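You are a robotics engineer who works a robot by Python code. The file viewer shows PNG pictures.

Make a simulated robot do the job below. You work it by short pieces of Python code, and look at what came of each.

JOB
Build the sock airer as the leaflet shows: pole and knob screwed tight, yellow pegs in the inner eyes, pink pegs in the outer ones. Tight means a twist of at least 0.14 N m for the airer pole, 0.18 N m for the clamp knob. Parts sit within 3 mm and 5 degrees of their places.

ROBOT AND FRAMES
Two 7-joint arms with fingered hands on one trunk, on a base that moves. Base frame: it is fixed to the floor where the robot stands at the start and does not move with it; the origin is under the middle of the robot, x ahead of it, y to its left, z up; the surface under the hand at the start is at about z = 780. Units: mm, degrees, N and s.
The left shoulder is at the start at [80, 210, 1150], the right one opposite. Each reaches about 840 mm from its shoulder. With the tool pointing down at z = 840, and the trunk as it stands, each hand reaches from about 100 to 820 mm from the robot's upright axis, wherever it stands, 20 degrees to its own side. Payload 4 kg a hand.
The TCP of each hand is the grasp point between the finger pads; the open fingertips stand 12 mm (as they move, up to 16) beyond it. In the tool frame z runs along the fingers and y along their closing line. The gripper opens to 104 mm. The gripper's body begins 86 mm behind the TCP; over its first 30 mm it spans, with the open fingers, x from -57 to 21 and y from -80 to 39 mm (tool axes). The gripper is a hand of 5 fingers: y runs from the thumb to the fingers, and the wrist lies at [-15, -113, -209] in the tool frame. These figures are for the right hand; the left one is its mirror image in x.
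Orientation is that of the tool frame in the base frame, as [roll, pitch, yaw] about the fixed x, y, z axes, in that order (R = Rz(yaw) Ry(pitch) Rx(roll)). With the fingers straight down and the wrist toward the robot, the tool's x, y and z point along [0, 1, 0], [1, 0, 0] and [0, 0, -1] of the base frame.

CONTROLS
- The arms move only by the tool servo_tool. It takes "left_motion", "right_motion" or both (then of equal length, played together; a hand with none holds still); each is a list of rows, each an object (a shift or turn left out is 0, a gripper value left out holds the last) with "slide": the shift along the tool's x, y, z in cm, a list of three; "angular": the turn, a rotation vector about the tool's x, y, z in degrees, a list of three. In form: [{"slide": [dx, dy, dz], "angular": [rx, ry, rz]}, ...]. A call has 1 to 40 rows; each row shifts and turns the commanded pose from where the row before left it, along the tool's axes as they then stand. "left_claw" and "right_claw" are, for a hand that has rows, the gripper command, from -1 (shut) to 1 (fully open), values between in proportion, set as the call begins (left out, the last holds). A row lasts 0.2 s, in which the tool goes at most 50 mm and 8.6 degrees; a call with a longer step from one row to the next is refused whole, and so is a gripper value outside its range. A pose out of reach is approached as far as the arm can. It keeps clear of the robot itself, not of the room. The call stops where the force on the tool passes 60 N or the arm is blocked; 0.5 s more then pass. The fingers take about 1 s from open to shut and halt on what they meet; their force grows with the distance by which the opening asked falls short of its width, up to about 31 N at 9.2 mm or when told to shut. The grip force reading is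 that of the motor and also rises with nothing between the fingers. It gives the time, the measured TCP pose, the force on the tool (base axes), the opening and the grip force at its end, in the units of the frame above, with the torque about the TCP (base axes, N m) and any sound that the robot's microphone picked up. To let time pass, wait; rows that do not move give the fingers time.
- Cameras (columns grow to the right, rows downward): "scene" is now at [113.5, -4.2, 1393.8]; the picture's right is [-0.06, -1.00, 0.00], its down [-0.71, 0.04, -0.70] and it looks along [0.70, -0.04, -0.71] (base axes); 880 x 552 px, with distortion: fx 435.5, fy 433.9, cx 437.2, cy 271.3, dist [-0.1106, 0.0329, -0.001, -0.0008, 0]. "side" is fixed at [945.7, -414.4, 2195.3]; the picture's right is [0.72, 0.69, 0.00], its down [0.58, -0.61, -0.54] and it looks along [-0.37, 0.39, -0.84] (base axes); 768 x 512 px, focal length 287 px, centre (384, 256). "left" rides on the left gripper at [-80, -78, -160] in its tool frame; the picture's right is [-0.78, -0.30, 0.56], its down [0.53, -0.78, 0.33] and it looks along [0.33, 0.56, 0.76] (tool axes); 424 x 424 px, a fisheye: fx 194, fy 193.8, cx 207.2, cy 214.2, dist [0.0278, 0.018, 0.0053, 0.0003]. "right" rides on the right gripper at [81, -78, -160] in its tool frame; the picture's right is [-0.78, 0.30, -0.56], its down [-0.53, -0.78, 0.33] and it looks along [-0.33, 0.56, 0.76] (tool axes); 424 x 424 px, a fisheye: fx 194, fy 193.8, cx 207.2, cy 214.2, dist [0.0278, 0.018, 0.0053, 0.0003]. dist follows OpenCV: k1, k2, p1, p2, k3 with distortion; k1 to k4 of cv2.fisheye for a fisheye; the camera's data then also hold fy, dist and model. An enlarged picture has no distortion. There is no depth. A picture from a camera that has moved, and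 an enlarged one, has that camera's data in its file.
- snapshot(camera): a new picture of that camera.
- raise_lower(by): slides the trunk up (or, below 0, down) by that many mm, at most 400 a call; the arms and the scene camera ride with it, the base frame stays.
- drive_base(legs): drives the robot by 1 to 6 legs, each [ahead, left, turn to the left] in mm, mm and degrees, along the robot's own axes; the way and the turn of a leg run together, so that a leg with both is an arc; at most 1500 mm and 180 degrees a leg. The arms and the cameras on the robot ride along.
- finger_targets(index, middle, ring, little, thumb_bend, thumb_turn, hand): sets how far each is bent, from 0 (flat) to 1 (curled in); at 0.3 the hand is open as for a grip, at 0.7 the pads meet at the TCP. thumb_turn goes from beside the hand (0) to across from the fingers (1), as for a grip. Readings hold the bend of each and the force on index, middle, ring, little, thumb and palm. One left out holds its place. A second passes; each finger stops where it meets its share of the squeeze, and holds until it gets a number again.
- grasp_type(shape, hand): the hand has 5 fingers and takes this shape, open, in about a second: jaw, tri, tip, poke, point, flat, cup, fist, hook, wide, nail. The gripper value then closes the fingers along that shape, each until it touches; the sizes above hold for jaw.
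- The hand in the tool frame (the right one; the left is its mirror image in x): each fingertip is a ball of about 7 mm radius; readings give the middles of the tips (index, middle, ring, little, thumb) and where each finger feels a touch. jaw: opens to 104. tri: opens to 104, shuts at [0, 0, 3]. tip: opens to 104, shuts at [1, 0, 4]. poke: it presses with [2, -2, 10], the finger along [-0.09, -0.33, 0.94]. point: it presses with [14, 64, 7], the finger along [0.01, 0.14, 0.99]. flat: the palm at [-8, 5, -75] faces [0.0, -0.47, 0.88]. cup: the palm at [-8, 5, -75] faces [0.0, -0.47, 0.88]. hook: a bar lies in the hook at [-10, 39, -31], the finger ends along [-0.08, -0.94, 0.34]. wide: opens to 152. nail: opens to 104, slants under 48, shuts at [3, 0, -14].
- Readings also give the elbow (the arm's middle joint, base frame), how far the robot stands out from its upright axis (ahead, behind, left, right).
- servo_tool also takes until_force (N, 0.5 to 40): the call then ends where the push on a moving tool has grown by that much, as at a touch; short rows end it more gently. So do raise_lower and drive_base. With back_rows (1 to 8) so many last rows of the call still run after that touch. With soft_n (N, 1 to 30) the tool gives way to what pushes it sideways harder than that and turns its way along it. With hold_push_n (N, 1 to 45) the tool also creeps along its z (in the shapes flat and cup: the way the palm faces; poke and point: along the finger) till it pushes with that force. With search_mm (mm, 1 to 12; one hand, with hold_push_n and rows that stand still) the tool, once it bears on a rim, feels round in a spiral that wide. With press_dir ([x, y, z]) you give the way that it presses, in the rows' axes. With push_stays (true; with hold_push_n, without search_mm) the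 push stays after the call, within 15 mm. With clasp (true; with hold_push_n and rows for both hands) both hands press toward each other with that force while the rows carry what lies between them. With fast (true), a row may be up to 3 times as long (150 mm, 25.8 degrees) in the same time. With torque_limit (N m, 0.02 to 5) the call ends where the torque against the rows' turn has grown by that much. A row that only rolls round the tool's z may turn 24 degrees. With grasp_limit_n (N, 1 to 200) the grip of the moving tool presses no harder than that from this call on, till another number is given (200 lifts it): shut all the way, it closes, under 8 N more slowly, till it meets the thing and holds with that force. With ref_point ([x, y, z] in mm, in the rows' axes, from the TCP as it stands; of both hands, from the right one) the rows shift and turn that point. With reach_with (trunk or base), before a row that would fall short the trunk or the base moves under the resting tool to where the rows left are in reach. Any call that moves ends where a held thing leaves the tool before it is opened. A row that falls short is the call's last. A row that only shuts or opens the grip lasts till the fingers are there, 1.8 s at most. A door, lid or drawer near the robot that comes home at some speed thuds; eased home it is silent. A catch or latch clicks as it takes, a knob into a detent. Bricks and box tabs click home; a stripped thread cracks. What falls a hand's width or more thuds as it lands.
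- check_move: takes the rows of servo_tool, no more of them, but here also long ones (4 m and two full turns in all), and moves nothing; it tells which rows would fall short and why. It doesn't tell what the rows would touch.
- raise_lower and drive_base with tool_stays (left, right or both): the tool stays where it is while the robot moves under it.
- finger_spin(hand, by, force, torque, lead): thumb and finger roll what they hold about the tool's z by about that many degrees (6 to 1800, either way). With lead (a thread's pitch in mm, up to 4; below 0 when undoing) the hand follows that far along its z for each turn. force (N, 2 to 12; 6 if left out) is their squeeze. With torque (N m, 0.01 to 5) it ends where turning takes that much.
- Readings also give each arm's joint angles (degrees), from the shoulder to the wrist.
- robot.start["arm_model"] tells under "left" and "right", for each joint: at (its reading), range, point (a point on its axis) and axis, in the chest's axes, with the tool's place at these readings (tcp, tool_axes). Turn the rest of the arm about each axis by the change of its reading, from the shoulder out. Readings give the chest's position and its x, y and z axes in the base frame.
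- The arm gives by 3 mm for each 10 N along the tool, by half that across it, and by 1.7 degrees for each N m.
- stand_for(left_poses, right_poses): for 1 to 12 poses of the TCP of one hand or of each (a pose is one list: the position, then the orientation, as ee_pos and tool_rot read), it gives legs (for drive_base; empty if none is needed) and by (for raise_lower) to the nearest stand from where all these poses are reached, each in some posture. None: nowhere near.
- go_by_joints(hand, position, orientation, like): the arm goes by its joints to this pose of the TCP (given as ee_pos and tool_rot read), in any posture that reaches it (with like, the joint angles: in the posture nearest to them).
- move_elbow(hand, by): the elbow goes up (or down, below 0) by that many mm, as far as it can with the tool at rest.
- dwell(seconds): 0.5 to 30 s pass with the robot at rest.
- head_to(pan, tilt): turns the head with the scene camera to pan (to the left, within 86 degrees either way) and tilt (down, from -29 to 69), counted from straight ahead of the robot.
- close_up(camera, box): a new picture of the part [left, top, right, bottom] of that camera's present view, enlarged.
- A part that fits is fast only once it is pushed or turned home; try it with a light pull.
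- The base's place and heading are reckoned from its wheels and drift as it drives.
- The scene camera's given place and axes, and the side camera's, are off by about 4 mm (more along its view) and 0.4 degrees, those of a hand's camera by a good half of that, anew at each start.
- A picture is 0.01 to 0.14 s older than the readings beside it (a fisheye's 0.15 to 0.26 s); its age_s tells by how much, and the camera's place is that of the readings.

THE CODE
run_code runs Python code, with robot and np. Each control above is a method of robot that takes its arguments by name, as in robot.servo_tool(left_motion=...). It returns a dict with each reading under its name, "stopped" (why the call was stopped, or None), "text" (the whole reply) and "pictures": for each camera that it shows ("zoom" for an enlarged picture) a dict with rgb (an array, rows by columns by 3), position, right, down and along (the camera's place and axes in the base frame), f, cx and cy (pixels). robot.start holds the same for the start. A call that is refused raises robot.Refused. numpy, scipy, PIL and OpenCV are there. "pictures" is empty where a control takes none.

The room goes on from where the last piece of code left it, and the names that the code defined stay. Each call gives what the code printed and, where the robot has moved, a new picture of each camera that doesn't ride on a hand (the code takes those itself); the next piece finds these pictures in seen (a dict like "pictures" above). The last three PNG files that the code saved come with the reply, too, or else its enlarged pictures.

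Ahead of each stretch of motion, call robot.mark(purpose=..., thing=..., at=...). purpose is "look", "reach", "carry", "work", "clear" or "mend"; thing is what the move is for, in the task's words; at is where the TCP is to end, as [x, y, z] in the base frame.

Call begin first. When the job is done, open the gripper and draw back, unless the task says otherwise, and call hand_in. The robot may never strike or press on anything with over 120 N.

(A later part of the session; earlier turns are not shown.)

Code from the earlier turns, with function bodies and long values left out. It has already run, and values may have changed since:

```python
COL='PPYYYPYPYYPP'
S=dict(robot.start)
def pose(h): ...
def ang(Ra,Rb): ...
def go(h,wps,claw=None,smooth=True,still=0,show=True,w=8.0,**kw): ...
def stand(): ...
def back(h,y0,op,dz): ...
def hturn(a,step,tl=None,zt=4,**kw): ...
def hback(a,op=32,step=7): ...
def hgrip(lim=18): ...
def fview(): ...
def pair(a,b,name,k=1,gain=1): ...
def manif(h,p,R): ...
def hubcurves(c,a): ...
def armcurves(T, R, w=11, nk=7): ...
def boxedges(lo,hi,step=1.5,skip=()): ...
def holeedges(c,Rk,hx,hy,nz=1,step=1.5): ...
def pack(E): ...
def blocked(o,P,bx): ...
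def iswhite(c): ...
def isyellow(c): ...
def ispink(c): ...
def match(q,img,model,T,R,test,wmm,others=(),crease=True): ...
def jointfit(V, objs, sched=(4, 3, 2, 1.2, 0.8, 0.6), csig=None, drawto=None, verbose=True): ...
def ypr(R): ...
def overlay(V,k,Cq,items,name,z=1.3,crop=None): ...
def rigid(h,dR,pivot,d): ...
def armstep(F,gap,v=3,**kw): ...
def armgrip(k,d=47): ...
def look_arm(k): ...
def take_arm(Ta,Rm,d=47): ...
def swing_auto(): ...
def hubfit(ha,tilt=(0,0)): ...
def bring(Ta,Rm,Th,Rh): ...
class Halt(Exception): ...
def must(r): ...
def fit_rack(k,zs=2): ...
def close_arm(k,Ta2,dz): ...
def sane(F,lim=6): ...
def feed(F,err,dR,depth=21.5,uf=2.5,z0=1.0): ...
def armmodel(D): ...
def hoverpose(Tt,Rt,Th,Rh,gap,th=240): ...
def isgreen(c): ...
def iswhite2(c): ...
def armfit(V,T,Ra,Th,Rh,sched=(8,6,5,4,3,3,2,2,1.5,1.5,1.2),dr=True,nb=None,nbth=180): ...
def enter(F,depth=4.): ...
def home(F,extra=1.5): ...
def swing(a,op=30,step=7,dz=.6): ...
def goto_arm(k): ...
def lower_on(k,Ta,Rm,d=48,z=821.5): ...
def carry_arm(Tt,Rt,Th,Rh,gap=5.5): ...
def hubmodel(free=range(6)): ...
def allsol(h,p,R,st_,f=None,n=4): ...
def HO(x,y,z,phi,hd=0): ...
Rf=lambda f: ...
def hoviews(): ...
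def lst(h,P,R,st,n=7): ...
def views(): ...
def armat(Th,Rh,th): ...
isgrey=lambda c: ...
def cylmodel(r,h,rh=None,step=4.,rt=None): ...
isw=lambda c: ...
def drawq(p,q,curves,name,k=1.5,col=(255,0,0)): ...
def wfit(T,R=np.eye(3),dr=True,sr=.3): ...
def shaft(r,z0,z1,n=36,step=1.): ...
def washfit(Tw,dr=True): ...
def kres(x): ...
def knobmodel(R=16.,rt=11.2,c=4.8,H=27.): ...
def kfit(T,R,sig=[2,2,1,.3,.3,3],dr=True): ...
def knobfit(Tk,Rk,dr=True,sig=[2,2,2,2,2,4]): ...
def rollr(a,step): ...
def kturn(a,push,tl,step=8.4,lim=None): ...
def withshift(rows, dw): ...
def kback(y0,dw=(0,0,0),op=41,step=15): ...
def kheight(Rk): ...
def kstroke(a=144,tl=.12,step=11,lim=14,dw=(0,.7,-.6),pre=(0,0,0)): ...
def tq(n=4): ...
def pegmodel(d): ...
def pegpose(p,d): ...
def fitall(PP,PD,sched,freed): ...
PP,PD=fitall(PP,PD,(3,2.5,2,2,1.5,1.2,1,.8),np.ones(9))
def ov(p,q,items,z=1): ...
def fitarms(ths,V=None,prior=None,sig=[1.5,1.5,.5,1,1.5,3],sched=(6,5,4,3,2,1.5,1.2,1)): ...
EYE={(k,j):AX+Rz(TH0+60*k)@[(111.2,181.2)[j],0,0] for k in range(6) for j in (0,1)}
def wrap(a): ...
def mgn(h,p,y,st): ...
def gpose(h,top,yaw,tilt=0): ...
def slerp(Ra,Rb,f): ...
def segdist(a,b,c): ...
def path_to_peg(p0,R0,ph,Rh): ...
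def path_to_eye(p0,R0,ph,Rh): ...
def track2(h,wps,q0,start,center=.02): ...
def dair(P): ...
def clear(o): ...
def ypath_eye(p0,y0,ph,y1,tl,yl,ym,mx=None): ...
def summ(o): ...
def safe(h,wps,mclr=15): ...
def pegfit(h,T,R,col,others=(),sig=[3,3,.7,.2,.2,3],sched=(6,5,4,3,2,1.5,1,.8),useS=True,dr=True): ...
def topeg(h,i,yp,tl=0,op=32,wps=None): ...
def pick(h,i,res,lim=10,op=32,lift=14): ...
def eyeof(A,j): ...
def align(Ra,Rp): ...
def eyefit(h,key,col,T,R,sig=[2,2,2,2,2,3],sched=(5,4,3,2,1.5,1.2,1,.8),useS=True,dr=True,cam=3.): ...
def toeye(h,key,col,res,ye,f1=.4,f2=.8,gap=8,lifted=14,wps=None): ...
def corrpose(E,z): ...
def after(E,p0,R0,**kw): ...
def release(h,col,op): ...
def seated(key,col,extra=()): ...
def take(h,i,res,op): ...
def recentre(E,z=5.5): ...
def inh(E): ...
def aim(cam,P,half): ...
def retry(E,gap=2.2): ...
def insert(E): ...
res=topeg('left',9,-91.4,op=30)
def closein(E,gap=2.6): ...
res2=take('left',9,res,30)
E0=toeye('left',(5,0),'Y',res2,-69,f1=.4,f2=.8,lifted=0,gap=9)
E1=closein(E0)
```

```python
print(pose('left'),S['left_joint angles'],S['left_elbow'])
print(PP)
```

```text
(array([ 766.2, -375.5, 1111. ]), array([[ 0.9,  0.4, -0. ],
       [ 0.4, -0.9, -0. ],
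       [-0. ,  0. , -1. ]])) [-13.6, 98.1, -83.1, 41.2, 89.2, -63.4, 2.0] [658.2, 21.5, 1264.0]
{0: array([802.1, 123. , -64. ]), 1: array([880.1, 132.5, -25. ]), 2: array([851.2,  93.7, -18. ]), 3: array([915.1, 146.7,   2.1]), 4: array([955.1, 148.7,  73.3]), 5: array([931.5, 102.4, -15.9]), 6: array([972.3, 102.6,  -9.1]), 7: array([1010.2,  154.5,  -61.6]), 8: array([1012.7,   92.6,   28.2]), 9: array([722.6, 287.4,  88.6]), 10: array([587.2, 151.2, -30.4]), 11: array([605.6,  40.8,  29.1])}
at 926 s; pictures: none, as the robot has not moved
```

```python
release('left','Y',30)
res=topeg('left',5,-15.9,tl=0,op=30)
_=seated((5,0),'Y')
```

```text
sim n23 m25 e0 clr81 q[45, 47, -52, 74, 33, -68, 6] elb[565, 264, 1014]
left p [934.1, 101.2, 896.4] r [179.8, 0.0, 74.0] F [-0.4, -0.1, -1.1] T [0.01, -0.01, 0.01] open 27.2 g 0.0 q [53.1, 76.2, -97.8, 73.7, 60.3, -45.1, 30.8] cz 1227.3
elbow [605.4, 341.3, 1161.9] [[0.4, 22.5, 3.9], [9.7, -2.9, -48.2], [25.4, -7.3, -54.9], [36.5, -8.1, -62.6], [-1.0, -23.3, 2.5]]
fit [('p', 'L', 53, 0.12), ('p', 'S', 84, 0.05)]
cam {'L': array([-0.,  0., -0.]), 'S': array([ 1. , -1.1,  0.9])}
peg [933.1 101.6 869.9] [ -0.1  -0.  -17.5] in hand [ 0.1 -1.1 26.5] tip [  0.   -1.4 106.7]
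seated (5, 0) [ 0.2 -0.1  0. ] [-0.4  0.1  0.1] eye moved [ 0.  -0.1 -0.2]
at 934 s; pictures: scene, side, a.png
```

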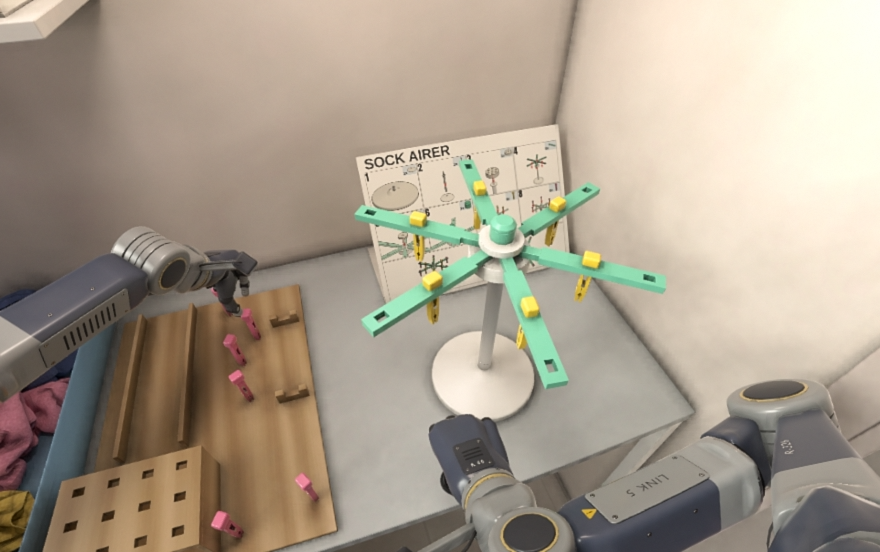

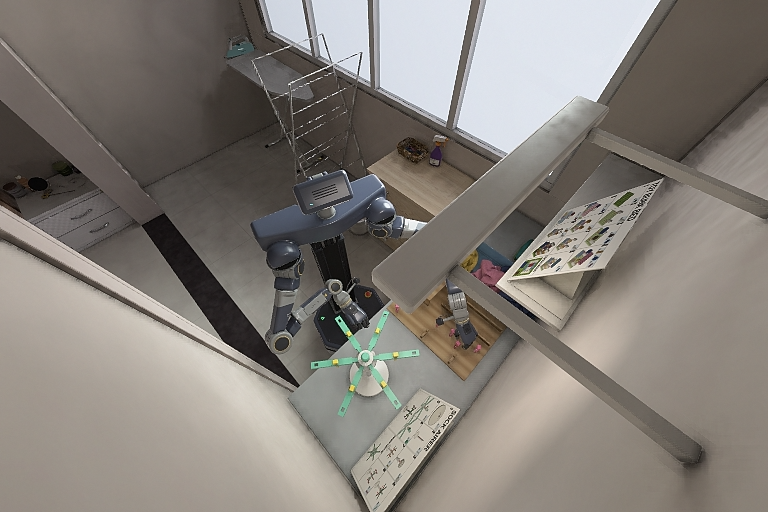

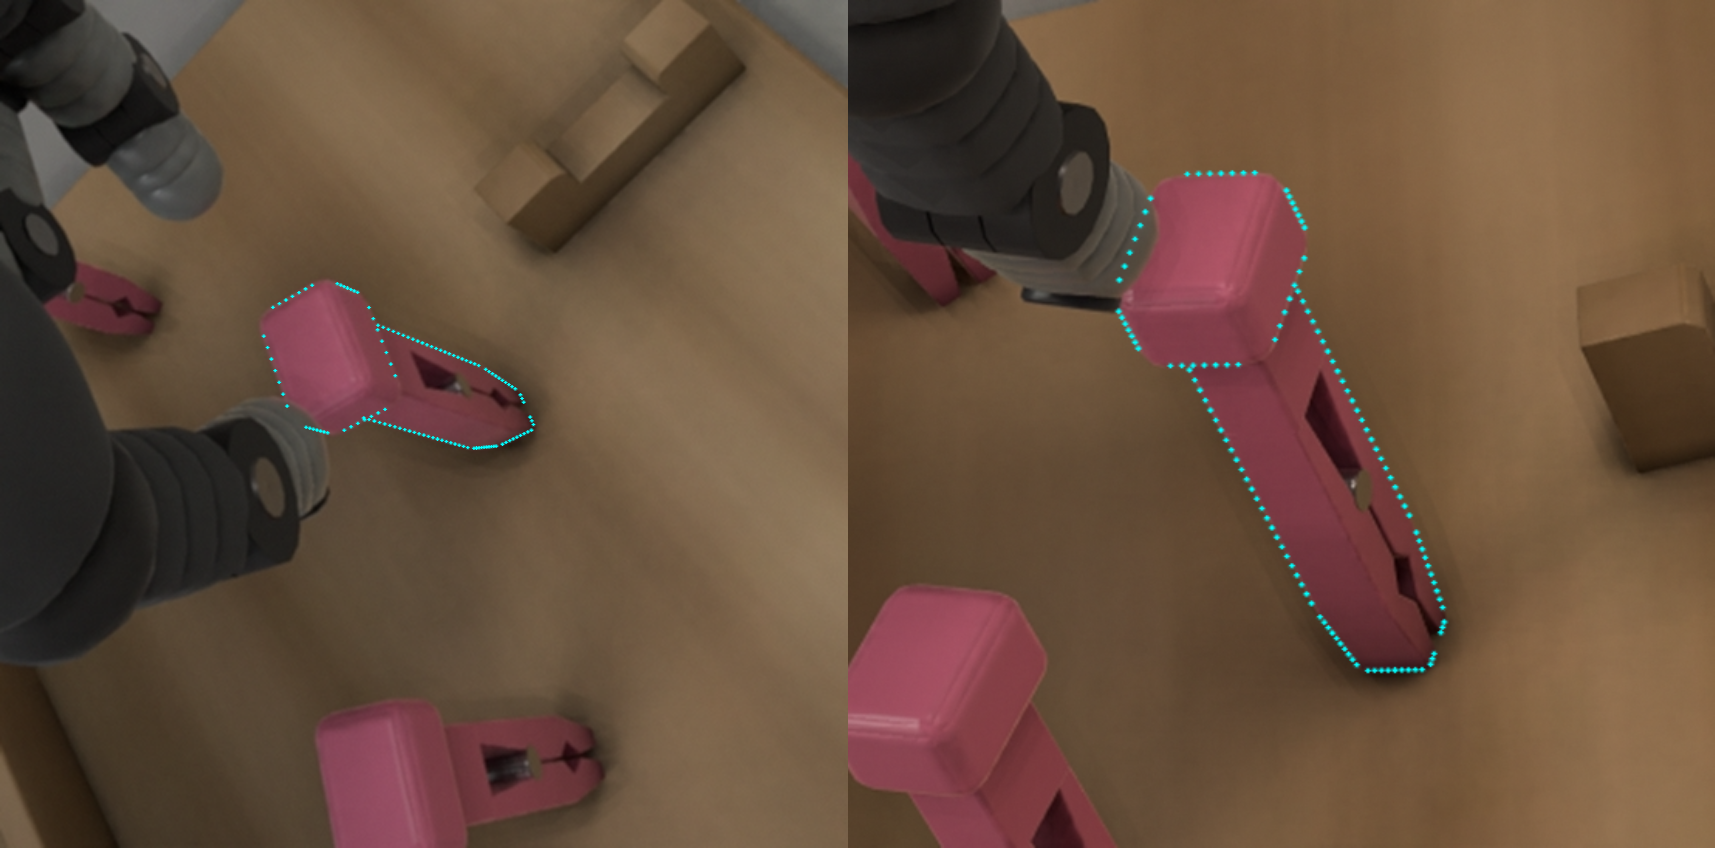

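```python
res2=take('left',5,res,30)
E0=toeye('left',(2,1),COL[5],res2,-69,f1=.4,f2=.8,lifted=0,gap=9)
E1=closein(E0)
```

```text
move [  0.1   0.6 -28.3] -1.5
grip 11.8 [10.5, 0.0, 0.1, 0.0, 10.4, 0.1] [[-0.9, 9.4, 4.0], None, None, None, [-0.5, -9.6, 3.0]]
fit [('p', 'L', 70, 0.05), ('p', 'S', 79, 0.04)]
cam {'L': array([-0.,  0., -0.]), 'S': array([ 0.4, -0.2,  0. ])}
peg [934.7 100.9 870.4] [ -0.2   3.4 -19.6] in hand [-1.2  0.6 -3. ] tip [-1.3 -4.3 77. ]
sim n24 m22 e0 clr109 q[36, 93, -53, 109, 89, -87, 23] elb[662, 270, 1228]
left p [658.7, -103.1, 1186.4] r [176.4, 0.3, 23.3] F [-0.9, -0.3, 0.1] T [-0.02, 0.01, -0.04] open 11.0 g 9.8 q [41.1, 99.3, -58.1, 110.0, 95.4, -78.3, 22.8] cz 1226.8
elbow [646.9, 293.9, 1264.3] [10.5, 0.0, 0.0, 0.1, 10.5, 0.0]
fit [('p', 'L', 66, 0.07), ('p', 'L2', 67, 0.06), ('p', 'S', 101, 0.05), ('p', 'S2', 51, 0.03), ('a', 'L', 87, 0.06), ('a', 'L2', 76, 0.08), ('a', 'S', 99, 0.05), ('a', 'S2', 84, 0.05)]
cam {'L': array([-0.2,  1.7,  1.5]), 'L2': array([0.3, 1.4, 0.7]), 'S': array([-0.1, -0.1,  0.1]), 'S2': array([-0. , -0.1,  0. ])}
tip-eye (long,short,up) [ 0.5 -2.1 10.6] at eye level [ 0.5 -2.1] peg rel [-0.6 -2.3  2.9] head gap 76.8 sd [0.6 0.4 0.6]
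fit [('p', 'L', 72, 0.04), ('p', 'L2', 83, 0.05), ('p', 'S', 96, 0.04), ('p', 'S2', 58, 0.03), ('a', 'L', 79, 0.05), ('a', 'L2', 80, 0.07), ('a', 'S', 96, 0.08), ('a', 'S2', 71, 0.07)]
cam {'L': array([-0.3,  0.9,  0.9]), 'L2': array([-0.2,  0.9,  0.9]), 'S': array([-0. ,  0.1,  0.1]), 'S2': array([0. , 0.2, 0. ])}
tip-eye (long,short,up) [-0.8  1.2  1.4] at eye level [-0.8  1.2] peg rel [0.  0.6 0.6] head gap 67.6 sd [0.6 0.4 0.6]
at 944 s; pictures: scene, side, a.png
```

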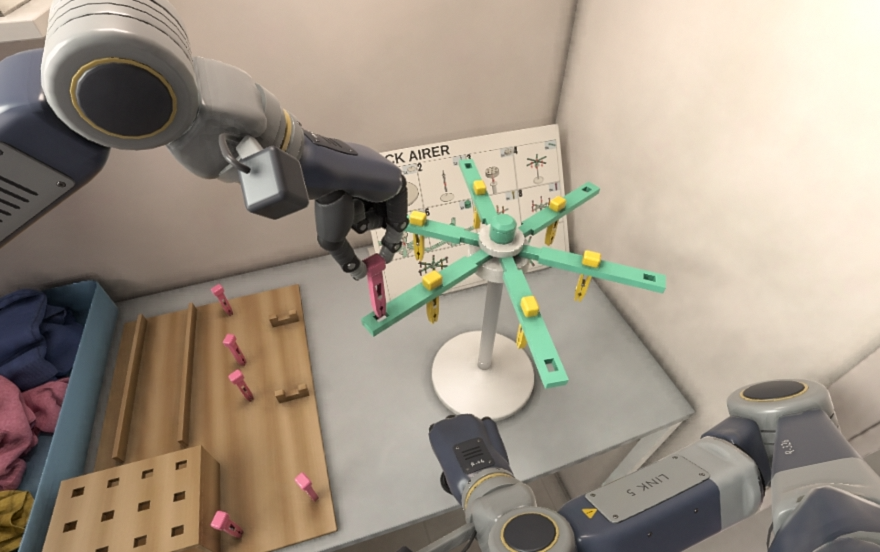

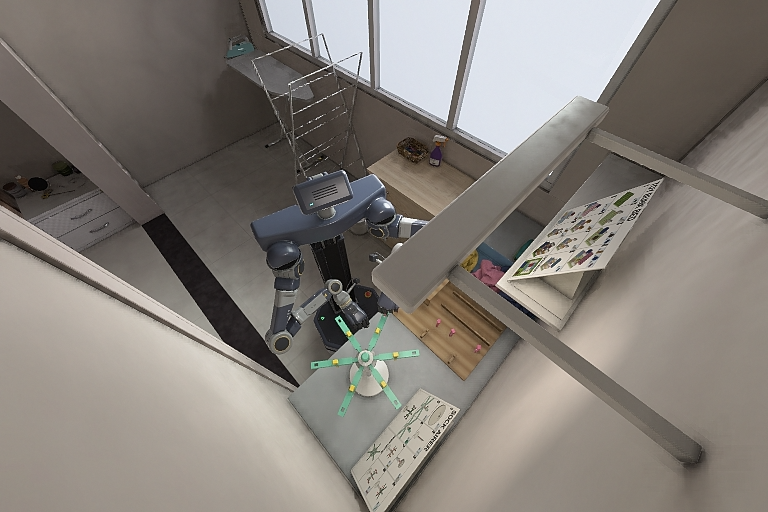

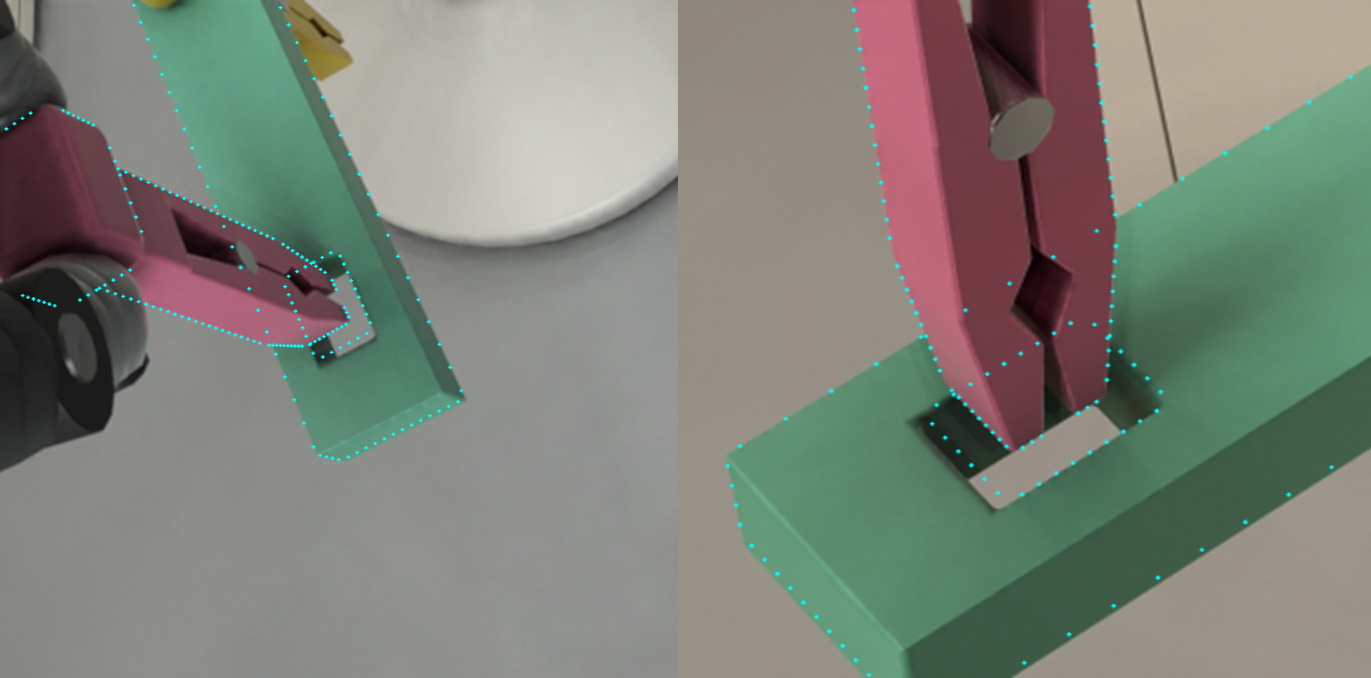

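```python
E2=insert(E1)
```

```text
STOPPED: stopped in row 25 (left hand): the force on the tool changed by as much as was asked; the commanded pose now lies on the row's line, as far along as the tool got
left p [660.7, -103.4, 1108.5] r [177.8, -0.1, 20.6] F [-0.8, 0.2, 1.2] T [0.0, -0.01, -0.03] open 12.0 g 10.0 q [42.1, 90.0, -69.3, 115.0, 85.7, -71.7, 20.0] cz 1229.4
[11.2, 0.0, 0.0, 0.1, 13.1, 0.1] [[-0.7, 10.4, 3.6], None, None, None, [-1.0, -10.9, 4.8]] []
fit [('p', 'L', 47, 0.04), ('p', 'L2', 64, 0.05), ('p', 'S', 77, 0.04), ('p', 'S2', 26, 0.05), ('a', 'L', 47, 0.06), ('a', 'L2', 48, 0.09), ('a', 'S', 70, 0.13), ('a', 'S2', 41, 0.06)]
cam {'L': array([-0.4, -0. ,  1.5]), 'L2': array([-0.2, -0.2,  1.4]), 'S': array([ 0. , -0.1,  0. ]), 'S2': array([ 0., -0.,  0.])}
tip-eye (long,short,up) [ -0.6   0.4 -66.3] at eye level [0.3 0.2] peg rel [ 0.2  0.8 -0.9] head gap -0.1 sd [0.7 0.4 0.8]
at 950 s; pictures: scene, side, a.png
```

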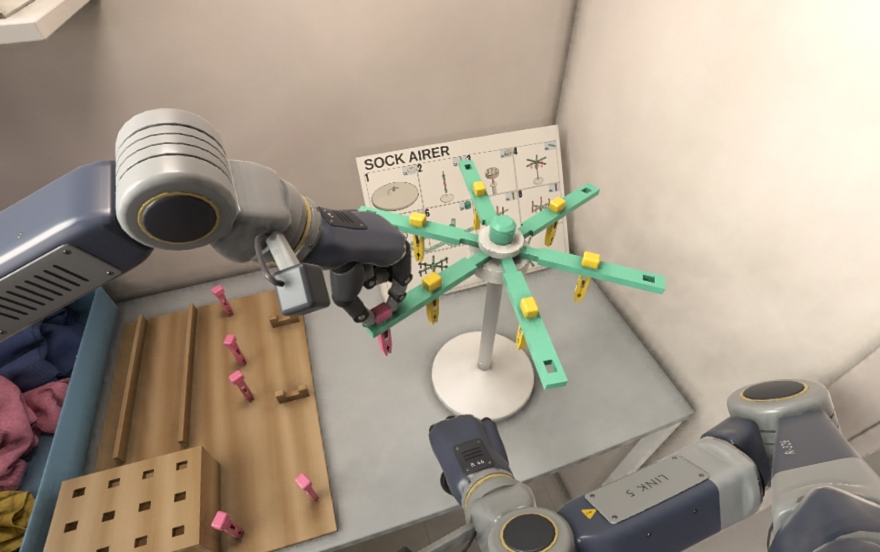

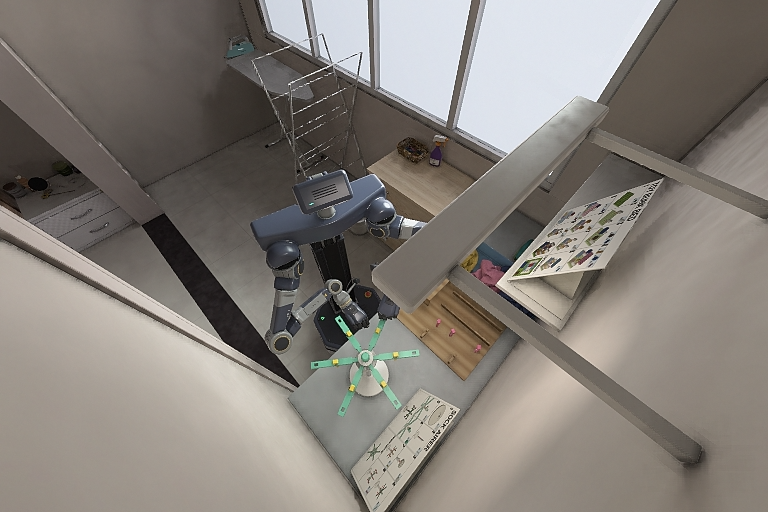

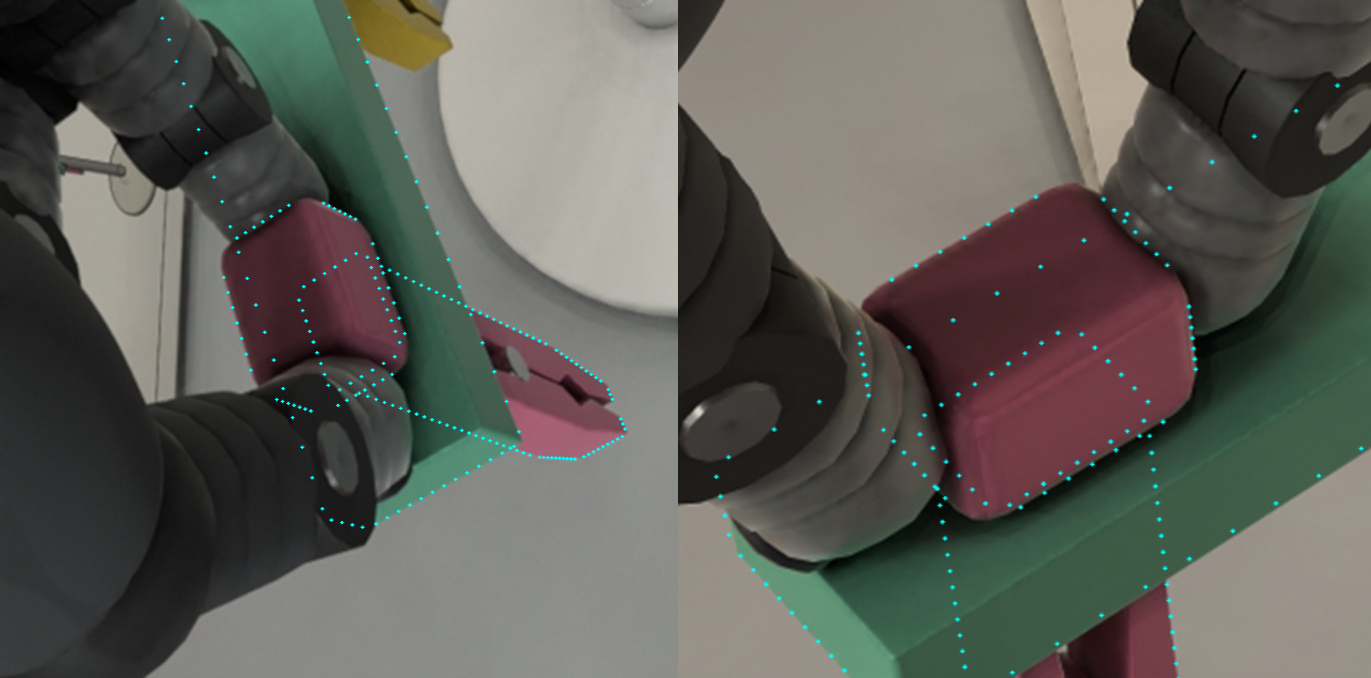

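```python
release('left',COL[5],30)
res=topeg('left',7,28.4,tl=0,op=25)
_=seated((2,1),COL[5])
```

```text
sim n23 m31 e0 clr94 q[30, 60, -51, 48, 14, -70, 53] elb[628, 229, 1068]
left p [1011.5, 151.9, 896.0] r [179.8, -0.1, 117.9] F [0.3, -0.3, 0.5] T [-0.01, -0.01, 0.01] open 24.1 g 0.1 q [36.1, 75.6, -90.4, 48.5, 44.6, -62.3, 68.0] cz 1229.2
elbow [653.2, 272.5, 1152.4] [[-0.2, 18.9, 4.7], [8.6, -4.2, -46.9], [25.0, -5.8, -55.0], [35.8, -8.0, -61.6], [-0.2, -20.5, 3.5]]
fit [('p', 'L', 58, 0.05), ('p', 'S', 89, 0.04)]
cam {'L': array([ 0.,  0., -0.]), 'S': array([-0.6, -0.8, -0.2])}
peg [1009.3  153.6  869.7] [ -0.    0.  -61.7] in hand [ 2.5 -1.2 26.3] tip [  2.4  -1.5 106.5]
seated (2, 1) [-0.3  0.3 -0.3] [ 0.3 -0.1 -0.6] eye moved [-0.2 -0.1  0.3]
at 958 s; pictures: scene, side, a.png
```

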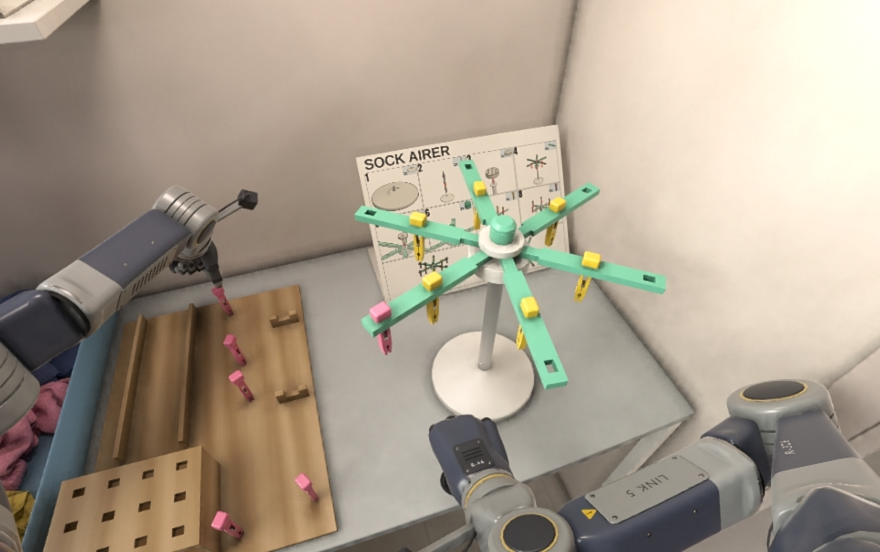

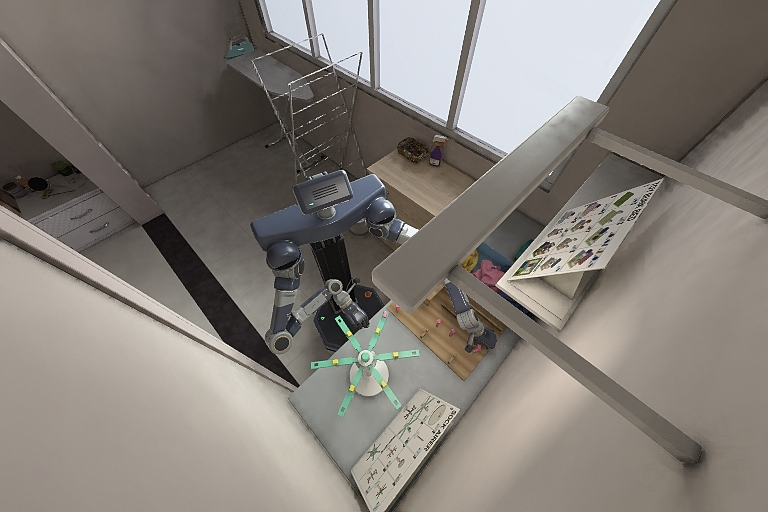

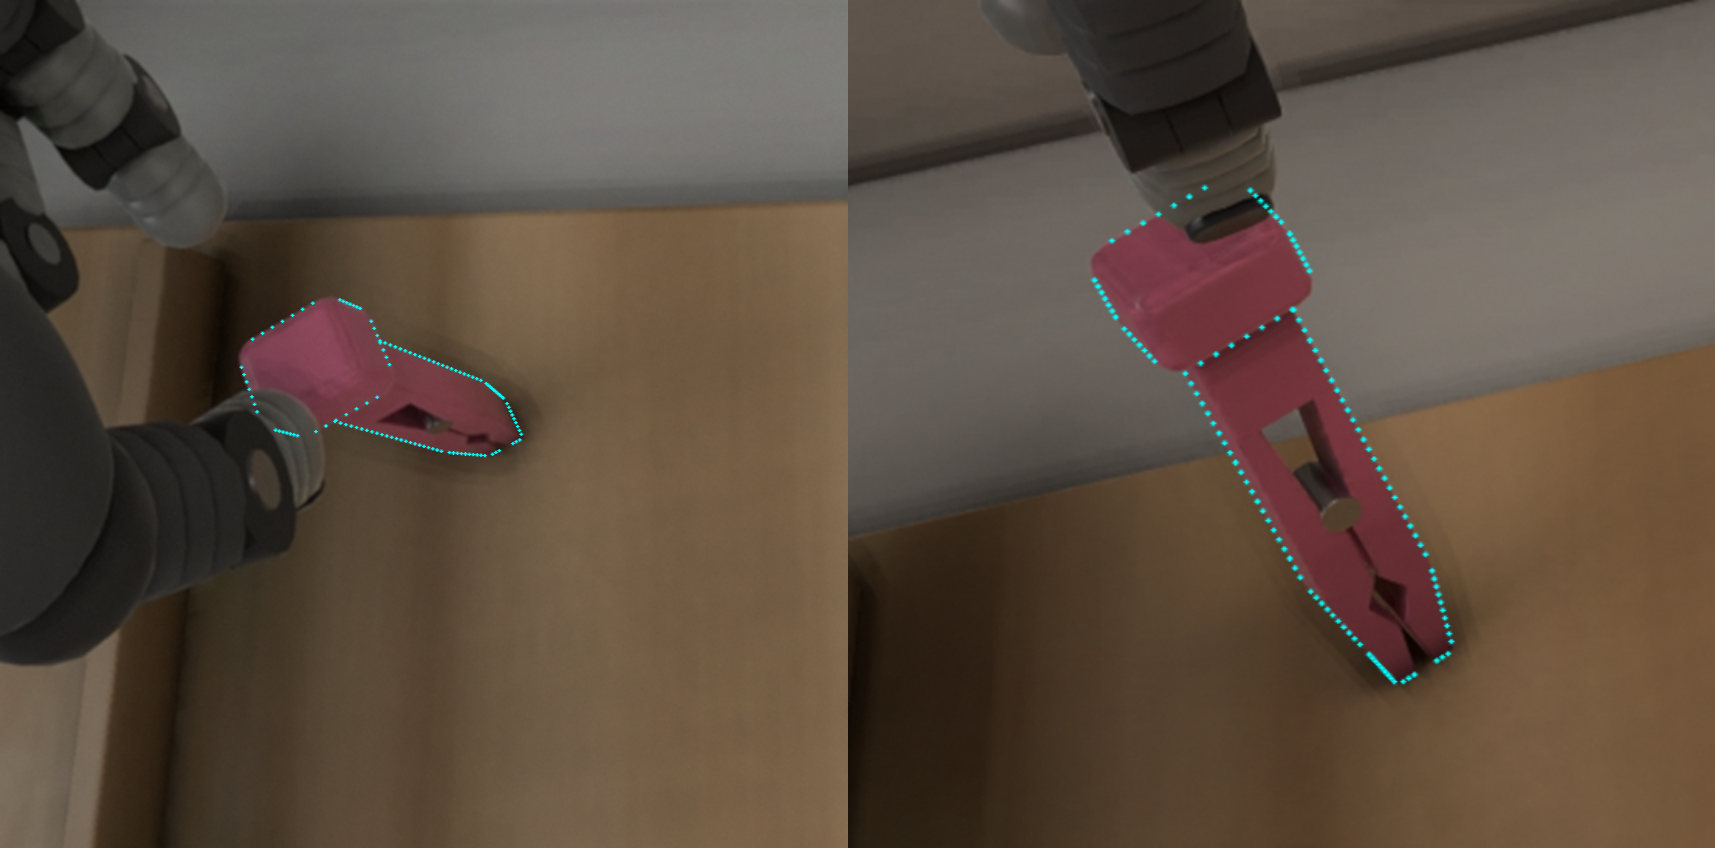

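```python
res2=take('left',7,res,25)
E0=toeye('left',(4,1),COL[7],res2,-39,f1=.55,f2=.95,lifted=0,gap=9)
E1=closein(E0)
```

```text
move [ -1.6   2.6 -28.1] 0.4
grip 12.2 [9.4, 0.0, 0.0, 0.2, 9.4, 0.0] [[0.0, 7.5, 4.2], None, None, None, [-0.3, -7.0, 2.8]]
fit [('p', 'L', 53, 0.06), ('p', 'S', 72, 0.04)]
cam {'L': array([-0., -0., -0.]), 'S': array([-0. ,  0.4, -0. ])}
peg [1010.3  155.1  870.3] [ -0.6  -0.  -62.3] in hand [ 0.3  1.2 -0.6] tip [ 0.2  0.2 79.6]
sim n35 m17 e0 clr88 q[-35, 97, -61, 50, 44, -96, 52] elb[591, -72, 1258]
left p [611.5, -414.2, 1189.9] r [178.9, 0.2, 52.4] F [-0.2, -0.9, 0.6] T [0.03, 0.03, -0.04] open 11.2 g 9.8 q [-32.4, 104.5, -77.1, 51.1, 60.1, -89.5, 57.8] cz 1228.5
elbow [597.1, -54.7, 1297.7] [8.5, 0.1, 0.0, 0.0, 8.6, 0.0]
fit [('p', 'L', 68, 0.06), ('p', 'L2', 79, 0.06), ('p', 'S', 97, 0.04), ('p', 'S2', 47, 0.04), ('a', 'L', 89, 0.07), ('a', 'L2', 86, 0.11), ('a', 'S', 95, 0.07), ('a', 'S2', 73, 0.06)]
cam {'L': array([-2. , -1.3,  1.2]), 'L2': array([-1.6, -1.4,  0.7]), 'S': array([ 0. ,  0. , -0.1]), 'S2': array([-0. ,  0.1, -0. ])}
tip-eye (long,short,up) [ 2.4  0.2 10.1] at eye level [2.4 0.2] peg rel [-0.1 -0.4  1. ] head gap 76.3 sd [0.4 0.5 0.5]
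fit [('p', 'L', 54, 0.07), ('p', 'L2', 78, 0.06), ('p', 'S', 88, 0.04), ('p', 'S2', 53, 0.03), ('a', 'L', 92, 0.07), ('a', 'L2', 73, 0.1), ('a', 'S', 96, 0.07), ('a', 'S2', 70, 0.03)]
cam {'L': array([-1.2, -0.6,  2.4]), 'L2': array([-1.4, -0.7,  2.8]), 'S': array([-0.1, -0. , -0.1]), 'S2': array([-0.1,  0. , -0.1])}
tip-eye (long,short,up) [-0.5  0.9  3.4] at eye level [-0.5  0.9] peg rel [-0.1 -0.4  1. ] head gap 69.6 sd [0.5 0.5 0.5]
at 970 s; pictures: scene, side, a.png
```

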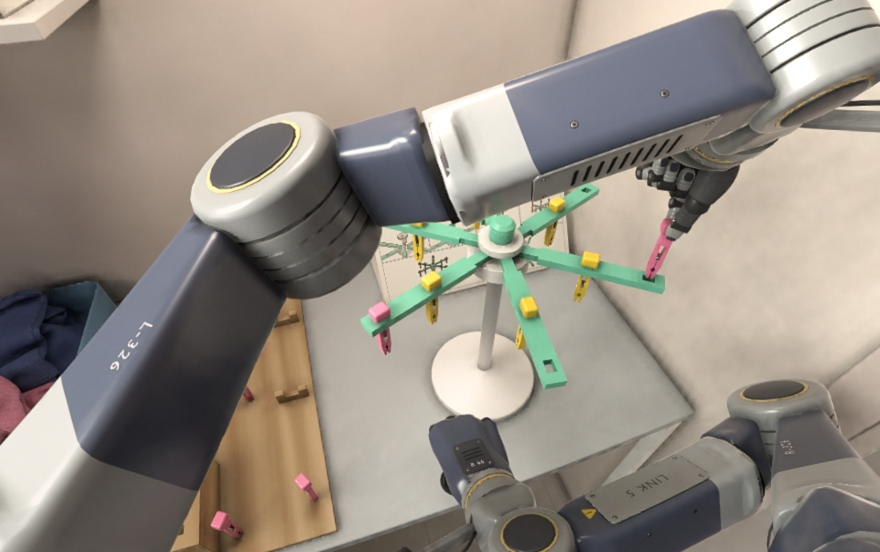

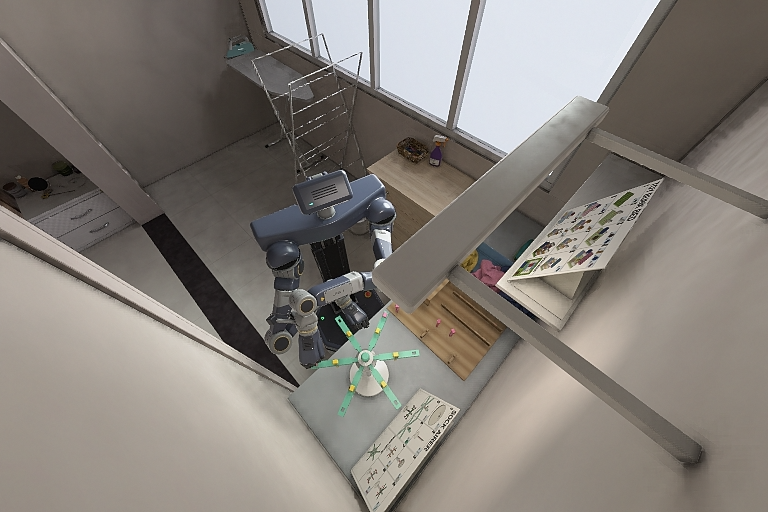

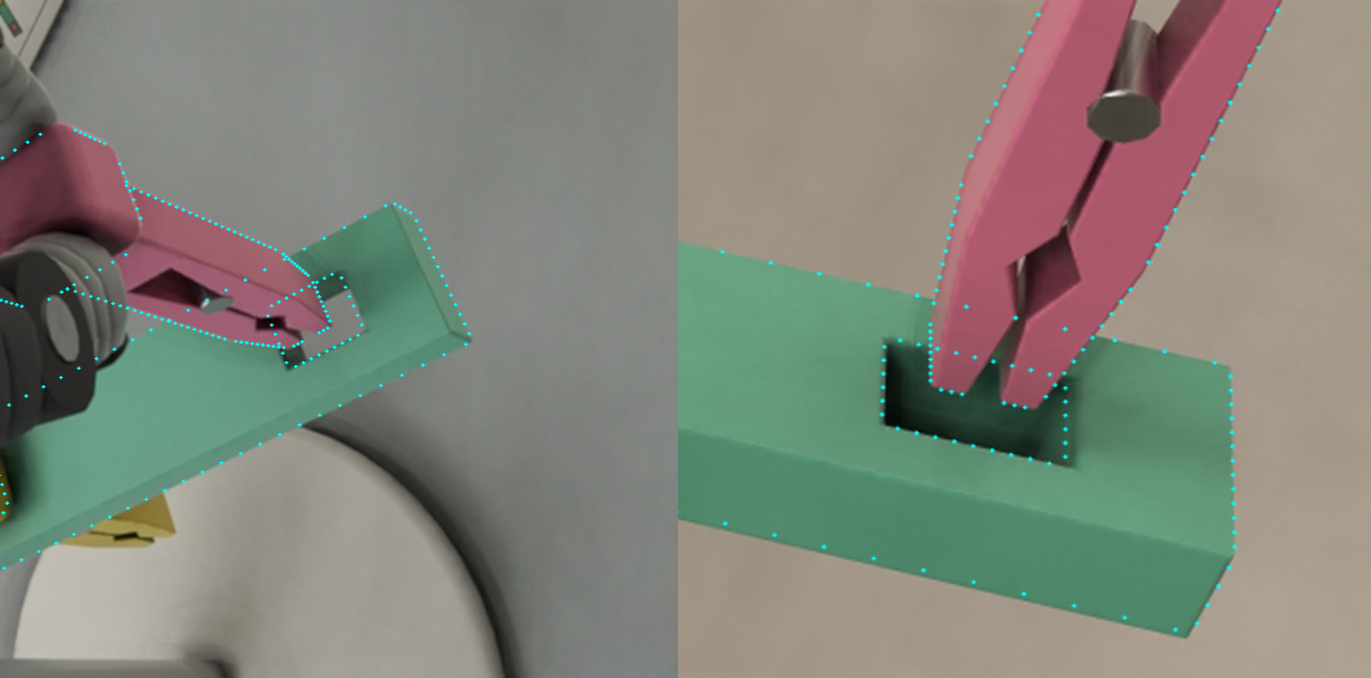

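```python
E2=insert(E1); print(S['left_elbow'])
```

```text
left p [611.4, -412.5, 1112.4] r [179.1, -0.2, 51.4] F [0.1, -0.2, 1.0] T [-0.01, -0.02, -0.03] open 10.8 g 10.3 q [-29.3, 95.8, -79.0, 58.6, 55.2, -85.3, 62.5] cz 1228.5
[8.8, 0.0, 0.1, 0.1, 8.7, 0.0] [[-1.3, 9.0, 4.2], None, None, None, [-0.6, -6.5, 2.7]] []
fit [('p', 'L', 44, 0.06), ('p', 'L2', 61, 0.06), ('p', 'S', 79, 0.03), ('p', 'S2', 24, 0.04), ('a', 'L', 48, 0.07), ('a', 'L2', 40, 0.05), ('a', 'S', 67, 0.07), ('a', 'S2', 36, 0.04)]
cam {'L': array([-0.8, -0.9,  0.1]), 'L2': array([-0.4, -0.9, -0.1]), 'S': array([-0. , -0.2,  0. ]), 'S2': array([-0. , -0.1,  0.1])}
tip-eye (long,short,up) [  0.1   0.3 -66.5] at eye level [0.4 0.1] peg rel [0.2 0.2 2.5] head gap -0.3 sd [0.5 0.5 0.6]
[613.5, -46.6, 1253.3]
at 976 s; pictures: scene, side, a.png
```

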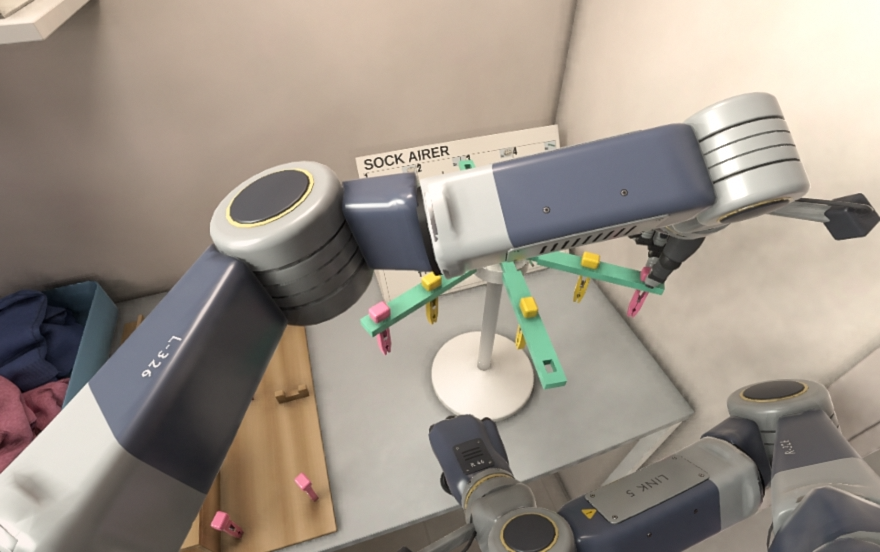

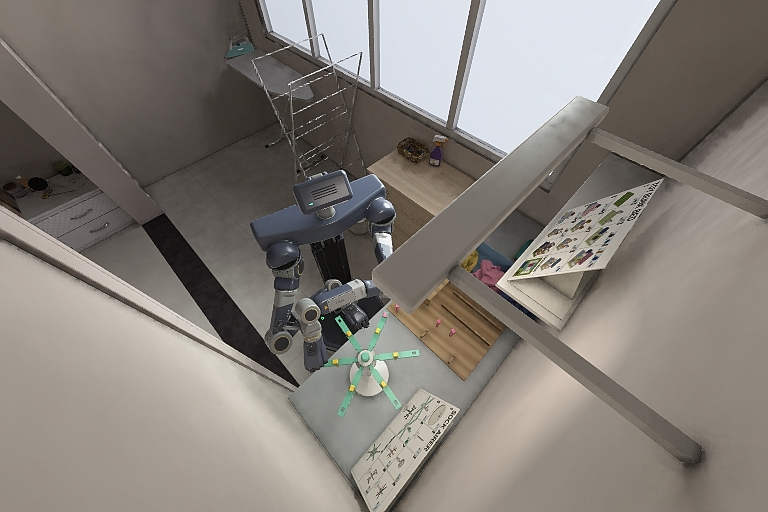

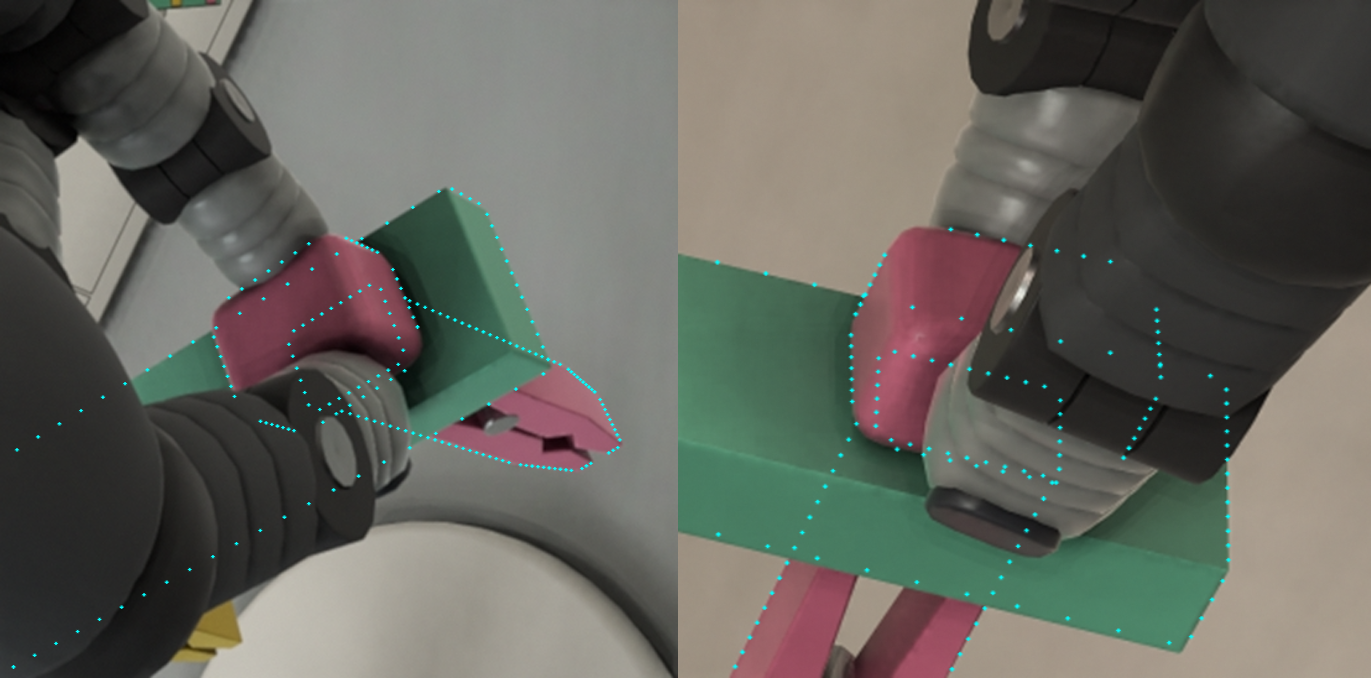

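```python
st=stand(); print(st)
for h,i,ys in (('left',1,(-115,-25,65)),('left',0,(-154,-64,26)),('right',11,(-61,29.1,119)),('right',10,(-30.4,59.6)),('left',10,(-120,-30.4,59.6)),('left',11,(-61,29.1))):
    for y in ys:
        m,q,e=mgn(h,[PP[i][0],PP[i][1],868],y,st); print(h,i,y,round(m),None if q is None else (q.round().tolist(),e.round().tolist()))
for h,key,ys in (('left',(3,1),(-99,-9)),('left',(1,1),(-129,-39,51)),('left',(0,1),(-99,-9)),('left',(5,1),(-69,21)),('right',(0,1),(-9,81)),('right',(5,1),(-69,21,111)),('right',(3,1),(-9,81))):
    for y in ys:
        ms=[mgn(h,[EYE[key][0],EYE[key][1],z],y,st) for z in (1111,1200)]
        print(h,key,y,[round(m[0]) for m in ms],None if ms[0][1] is None else (ms[0][1].round().tolist(),ms[0][2].round().tolist()))
```

```text
(256.3, -34.9, -15.1, 1228.5)
left 1 -115 21 ([35.0, 72.0, -75.0, 23.0, 104.0, -94.0, -115.0], [647.0, 261.0, 1129.0])
left 1 -25 48 ([59.0, 41.0, -59.0, 82.0, 40.0, -67.0, -8.0], [511.0, 290.0, 994.0])
left 1 65 31 ([33.0, 85.0, -115.0, 69.0, 61.0, -84.0, 126.0], [665.0, 259.0, 1208.0])
left 0 -154 23 ([35.0, 85.0, -124.0, 42.0, 138.0, -92.0, -140.0], [664.0, 263.0, 1214.0])
left 0 -64 37 ([70.0, 44.0, -69.0, 85.0, 69.0, -76.0, -49.0], [489.0, 325.0, 1007.0])
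left 0 26 37 ([58.0, 74.0, -110.0, 102.0, 32.0, -78.0, 100.0], [588.0, 358.0, 1153.0])
right 11 -61 19 ([-43.0, 86.0, -119.0, 62.0, 83.0, -96.0, 153.0], [551.0, -133.0, 1217.0])
right 11 29.1 45 ([-5.0, 65.0, -102.0, 98.0, 28.0, -69.0, 72.0], [544.0, -325.0, 1105.0])
right 11 119 52 ([-6.0, 69.0, -93.0, 69.0, 106.0, -63.0, -68.0], [552.0, -322.0, 1122.0])
right 10 -30.4 26 ([-56.0, 84.0, -115.0, 53.0, 70.0, -89.0, 130.0], [515.0, -76.0, 1202.0])
right 10 59.6 59 ([-20.0, 60.0, -87.0, 81.0, 41.0, -56.0, 32.0], [538.0, -255.0, 1077.0])
left 10 -120 23 ([83.0, 89.0, -124.0, 107.0, 121.0, -57.0, -101.0], [483.0, 432.0, 1231.0])
left 10 -30.4 3 ([103.0, 90.0, -144.0, 133.0, 5.0, -27.0, 63.0], [387.0, 448.0, 1242.0])
left 10 59.6 6 ([53.0, 73.0, -131.0, 130.0, 39.0, -109.0, 164.0], [605.0, 339.0, 1150.0])
left 11 -61 20 ([85.0, 72.0, -127.0, 127.0, 45.0, -38.0, 11.0], [470.0, 425.0, 1146.0])
left 11 29.1 16 ([-1.0, -14.0, -31.0, 126.0, -43.0, -99.0, 63.0], [305.0, 182.0, 940.0])
left (3, 1) -99 [36, 28] ([5.0, 85.0, -65.0, 100.0, 83.0, -79.0, 9.0], [684.0, 115.0, 1192.0])
left (3, 1) -9 [11, 3] ([-18.0, 112.0, -91.0, 95.0, 79.0, -104.0, 115.0], [631.0, 14.0, 1341.0])
left (1, 1) -129 [17, 0] ([6.0, 103.0, -105.0, 24.0, 146.0, -98.0, -92.0], [678.0, 122.0, 1299.0])
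left (1, 1) -39 [36, 26] ([25.0, 88.0, -68.0, 81.0, 66.0, -79.0, 28.0], [678.0, 218.0, 1208.0])
left (1, 1) 51 [11, 4] ([-5.0, 112.0, -112.0, 52.0, 88.0, -104.0, 114.0], [652.0, 71.0, 1346.0])
left (0, 1) -99 [-99, -99] None
left (0, 1) -9 [13, -99] ([-33.0, 92.0, 22.0, 15.0, -43.0, -75.0, 33.0], [580.0, -82.0, 1219.0])
left (5, 1) -69 [-99, -99] None
left (5, 1) 21 [-99, -99] None
right (0, 1) -9 [36, 28] ([12.0, 88.0, -60.0, 52.0, 51.0, -79.0, 27.0], [536.0, -410.0, 1205.0])
right (0, 1) 81 [-99, -99] None
right (5, 1) -69 [20, 12] ([30.0, 104.0, -90.0, 68.0, 66.0, -95.0, 89.0], [469.0, -479.0, 1298.0])
right (5, 1) 21 [36, 27] ([44.0, 86.0, -61.0, 65.0, 85.0, -79.0, -18.0], [418.0, -522.0, 1195.0])
right (5, 1) 111 [-99, -99] None
right (3, 1) -9 [7, 10] ([60.0, 117.0, -65.0, 137.0, 90.0, -78.0, 82.0], [330.0, -524.0, 1358.0])
right (3, 1) 81 [15, 10] ([50.0, 72.0, -53.0, 113.0, 109.0, -100.0, -31.0], [381.0, -521.0, 1124.0])
at 976 s; pictures: none, as the robot has not moved
```

```python
release('left',COL[7],25)
res=topeg('left',1,-115,tl=0,op=25)
_=seated((4,1),COL[7])
```

```text
sim n26 m14 e0 clr89 q[36, 70, -61, 27, 90, -99, -111] elb[643, 260, 1119]
left p [881.9, 130.3, 893.4] r [179.9, -0.4, -24.9] F [0.2, 0.8, -0.7] T [0.0, 0.0, 0.03] open 24.6 g 0.0 q [35.7, 70.0, -61.0, 27.4, 90.3, -98.1, -110.9] cz 1231.1
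elbow [643.5, 262.6, 1119.1] [[0.3, 18.8, 4.1], [8.3, -4.4, -48.2], [25.3, -7.4, -56.8], [36.5, -8.5, -61.7], [0.3, -21.0, 2.6]]
fit [('p', 'L', 65, 0.08), ('p', 'S', 103, 0.05)]
cam {'L': array([0., 0., 0.]), 'S': array([-0.7, -1.2, -0.1])}
peg [879.4 131.5 869.6] [ -0.1  -0.1 -25. ] in hand [-2.9 -0.  23.8] tip [ -3.3  -0.  104. ]
seated (4, 1) [-0.2 -0.4  0. ] [0.1 0.  2.4] eye moved [-0.1  0.5 -0.2]
at 984 s; pictures: scene, side, a.png
```

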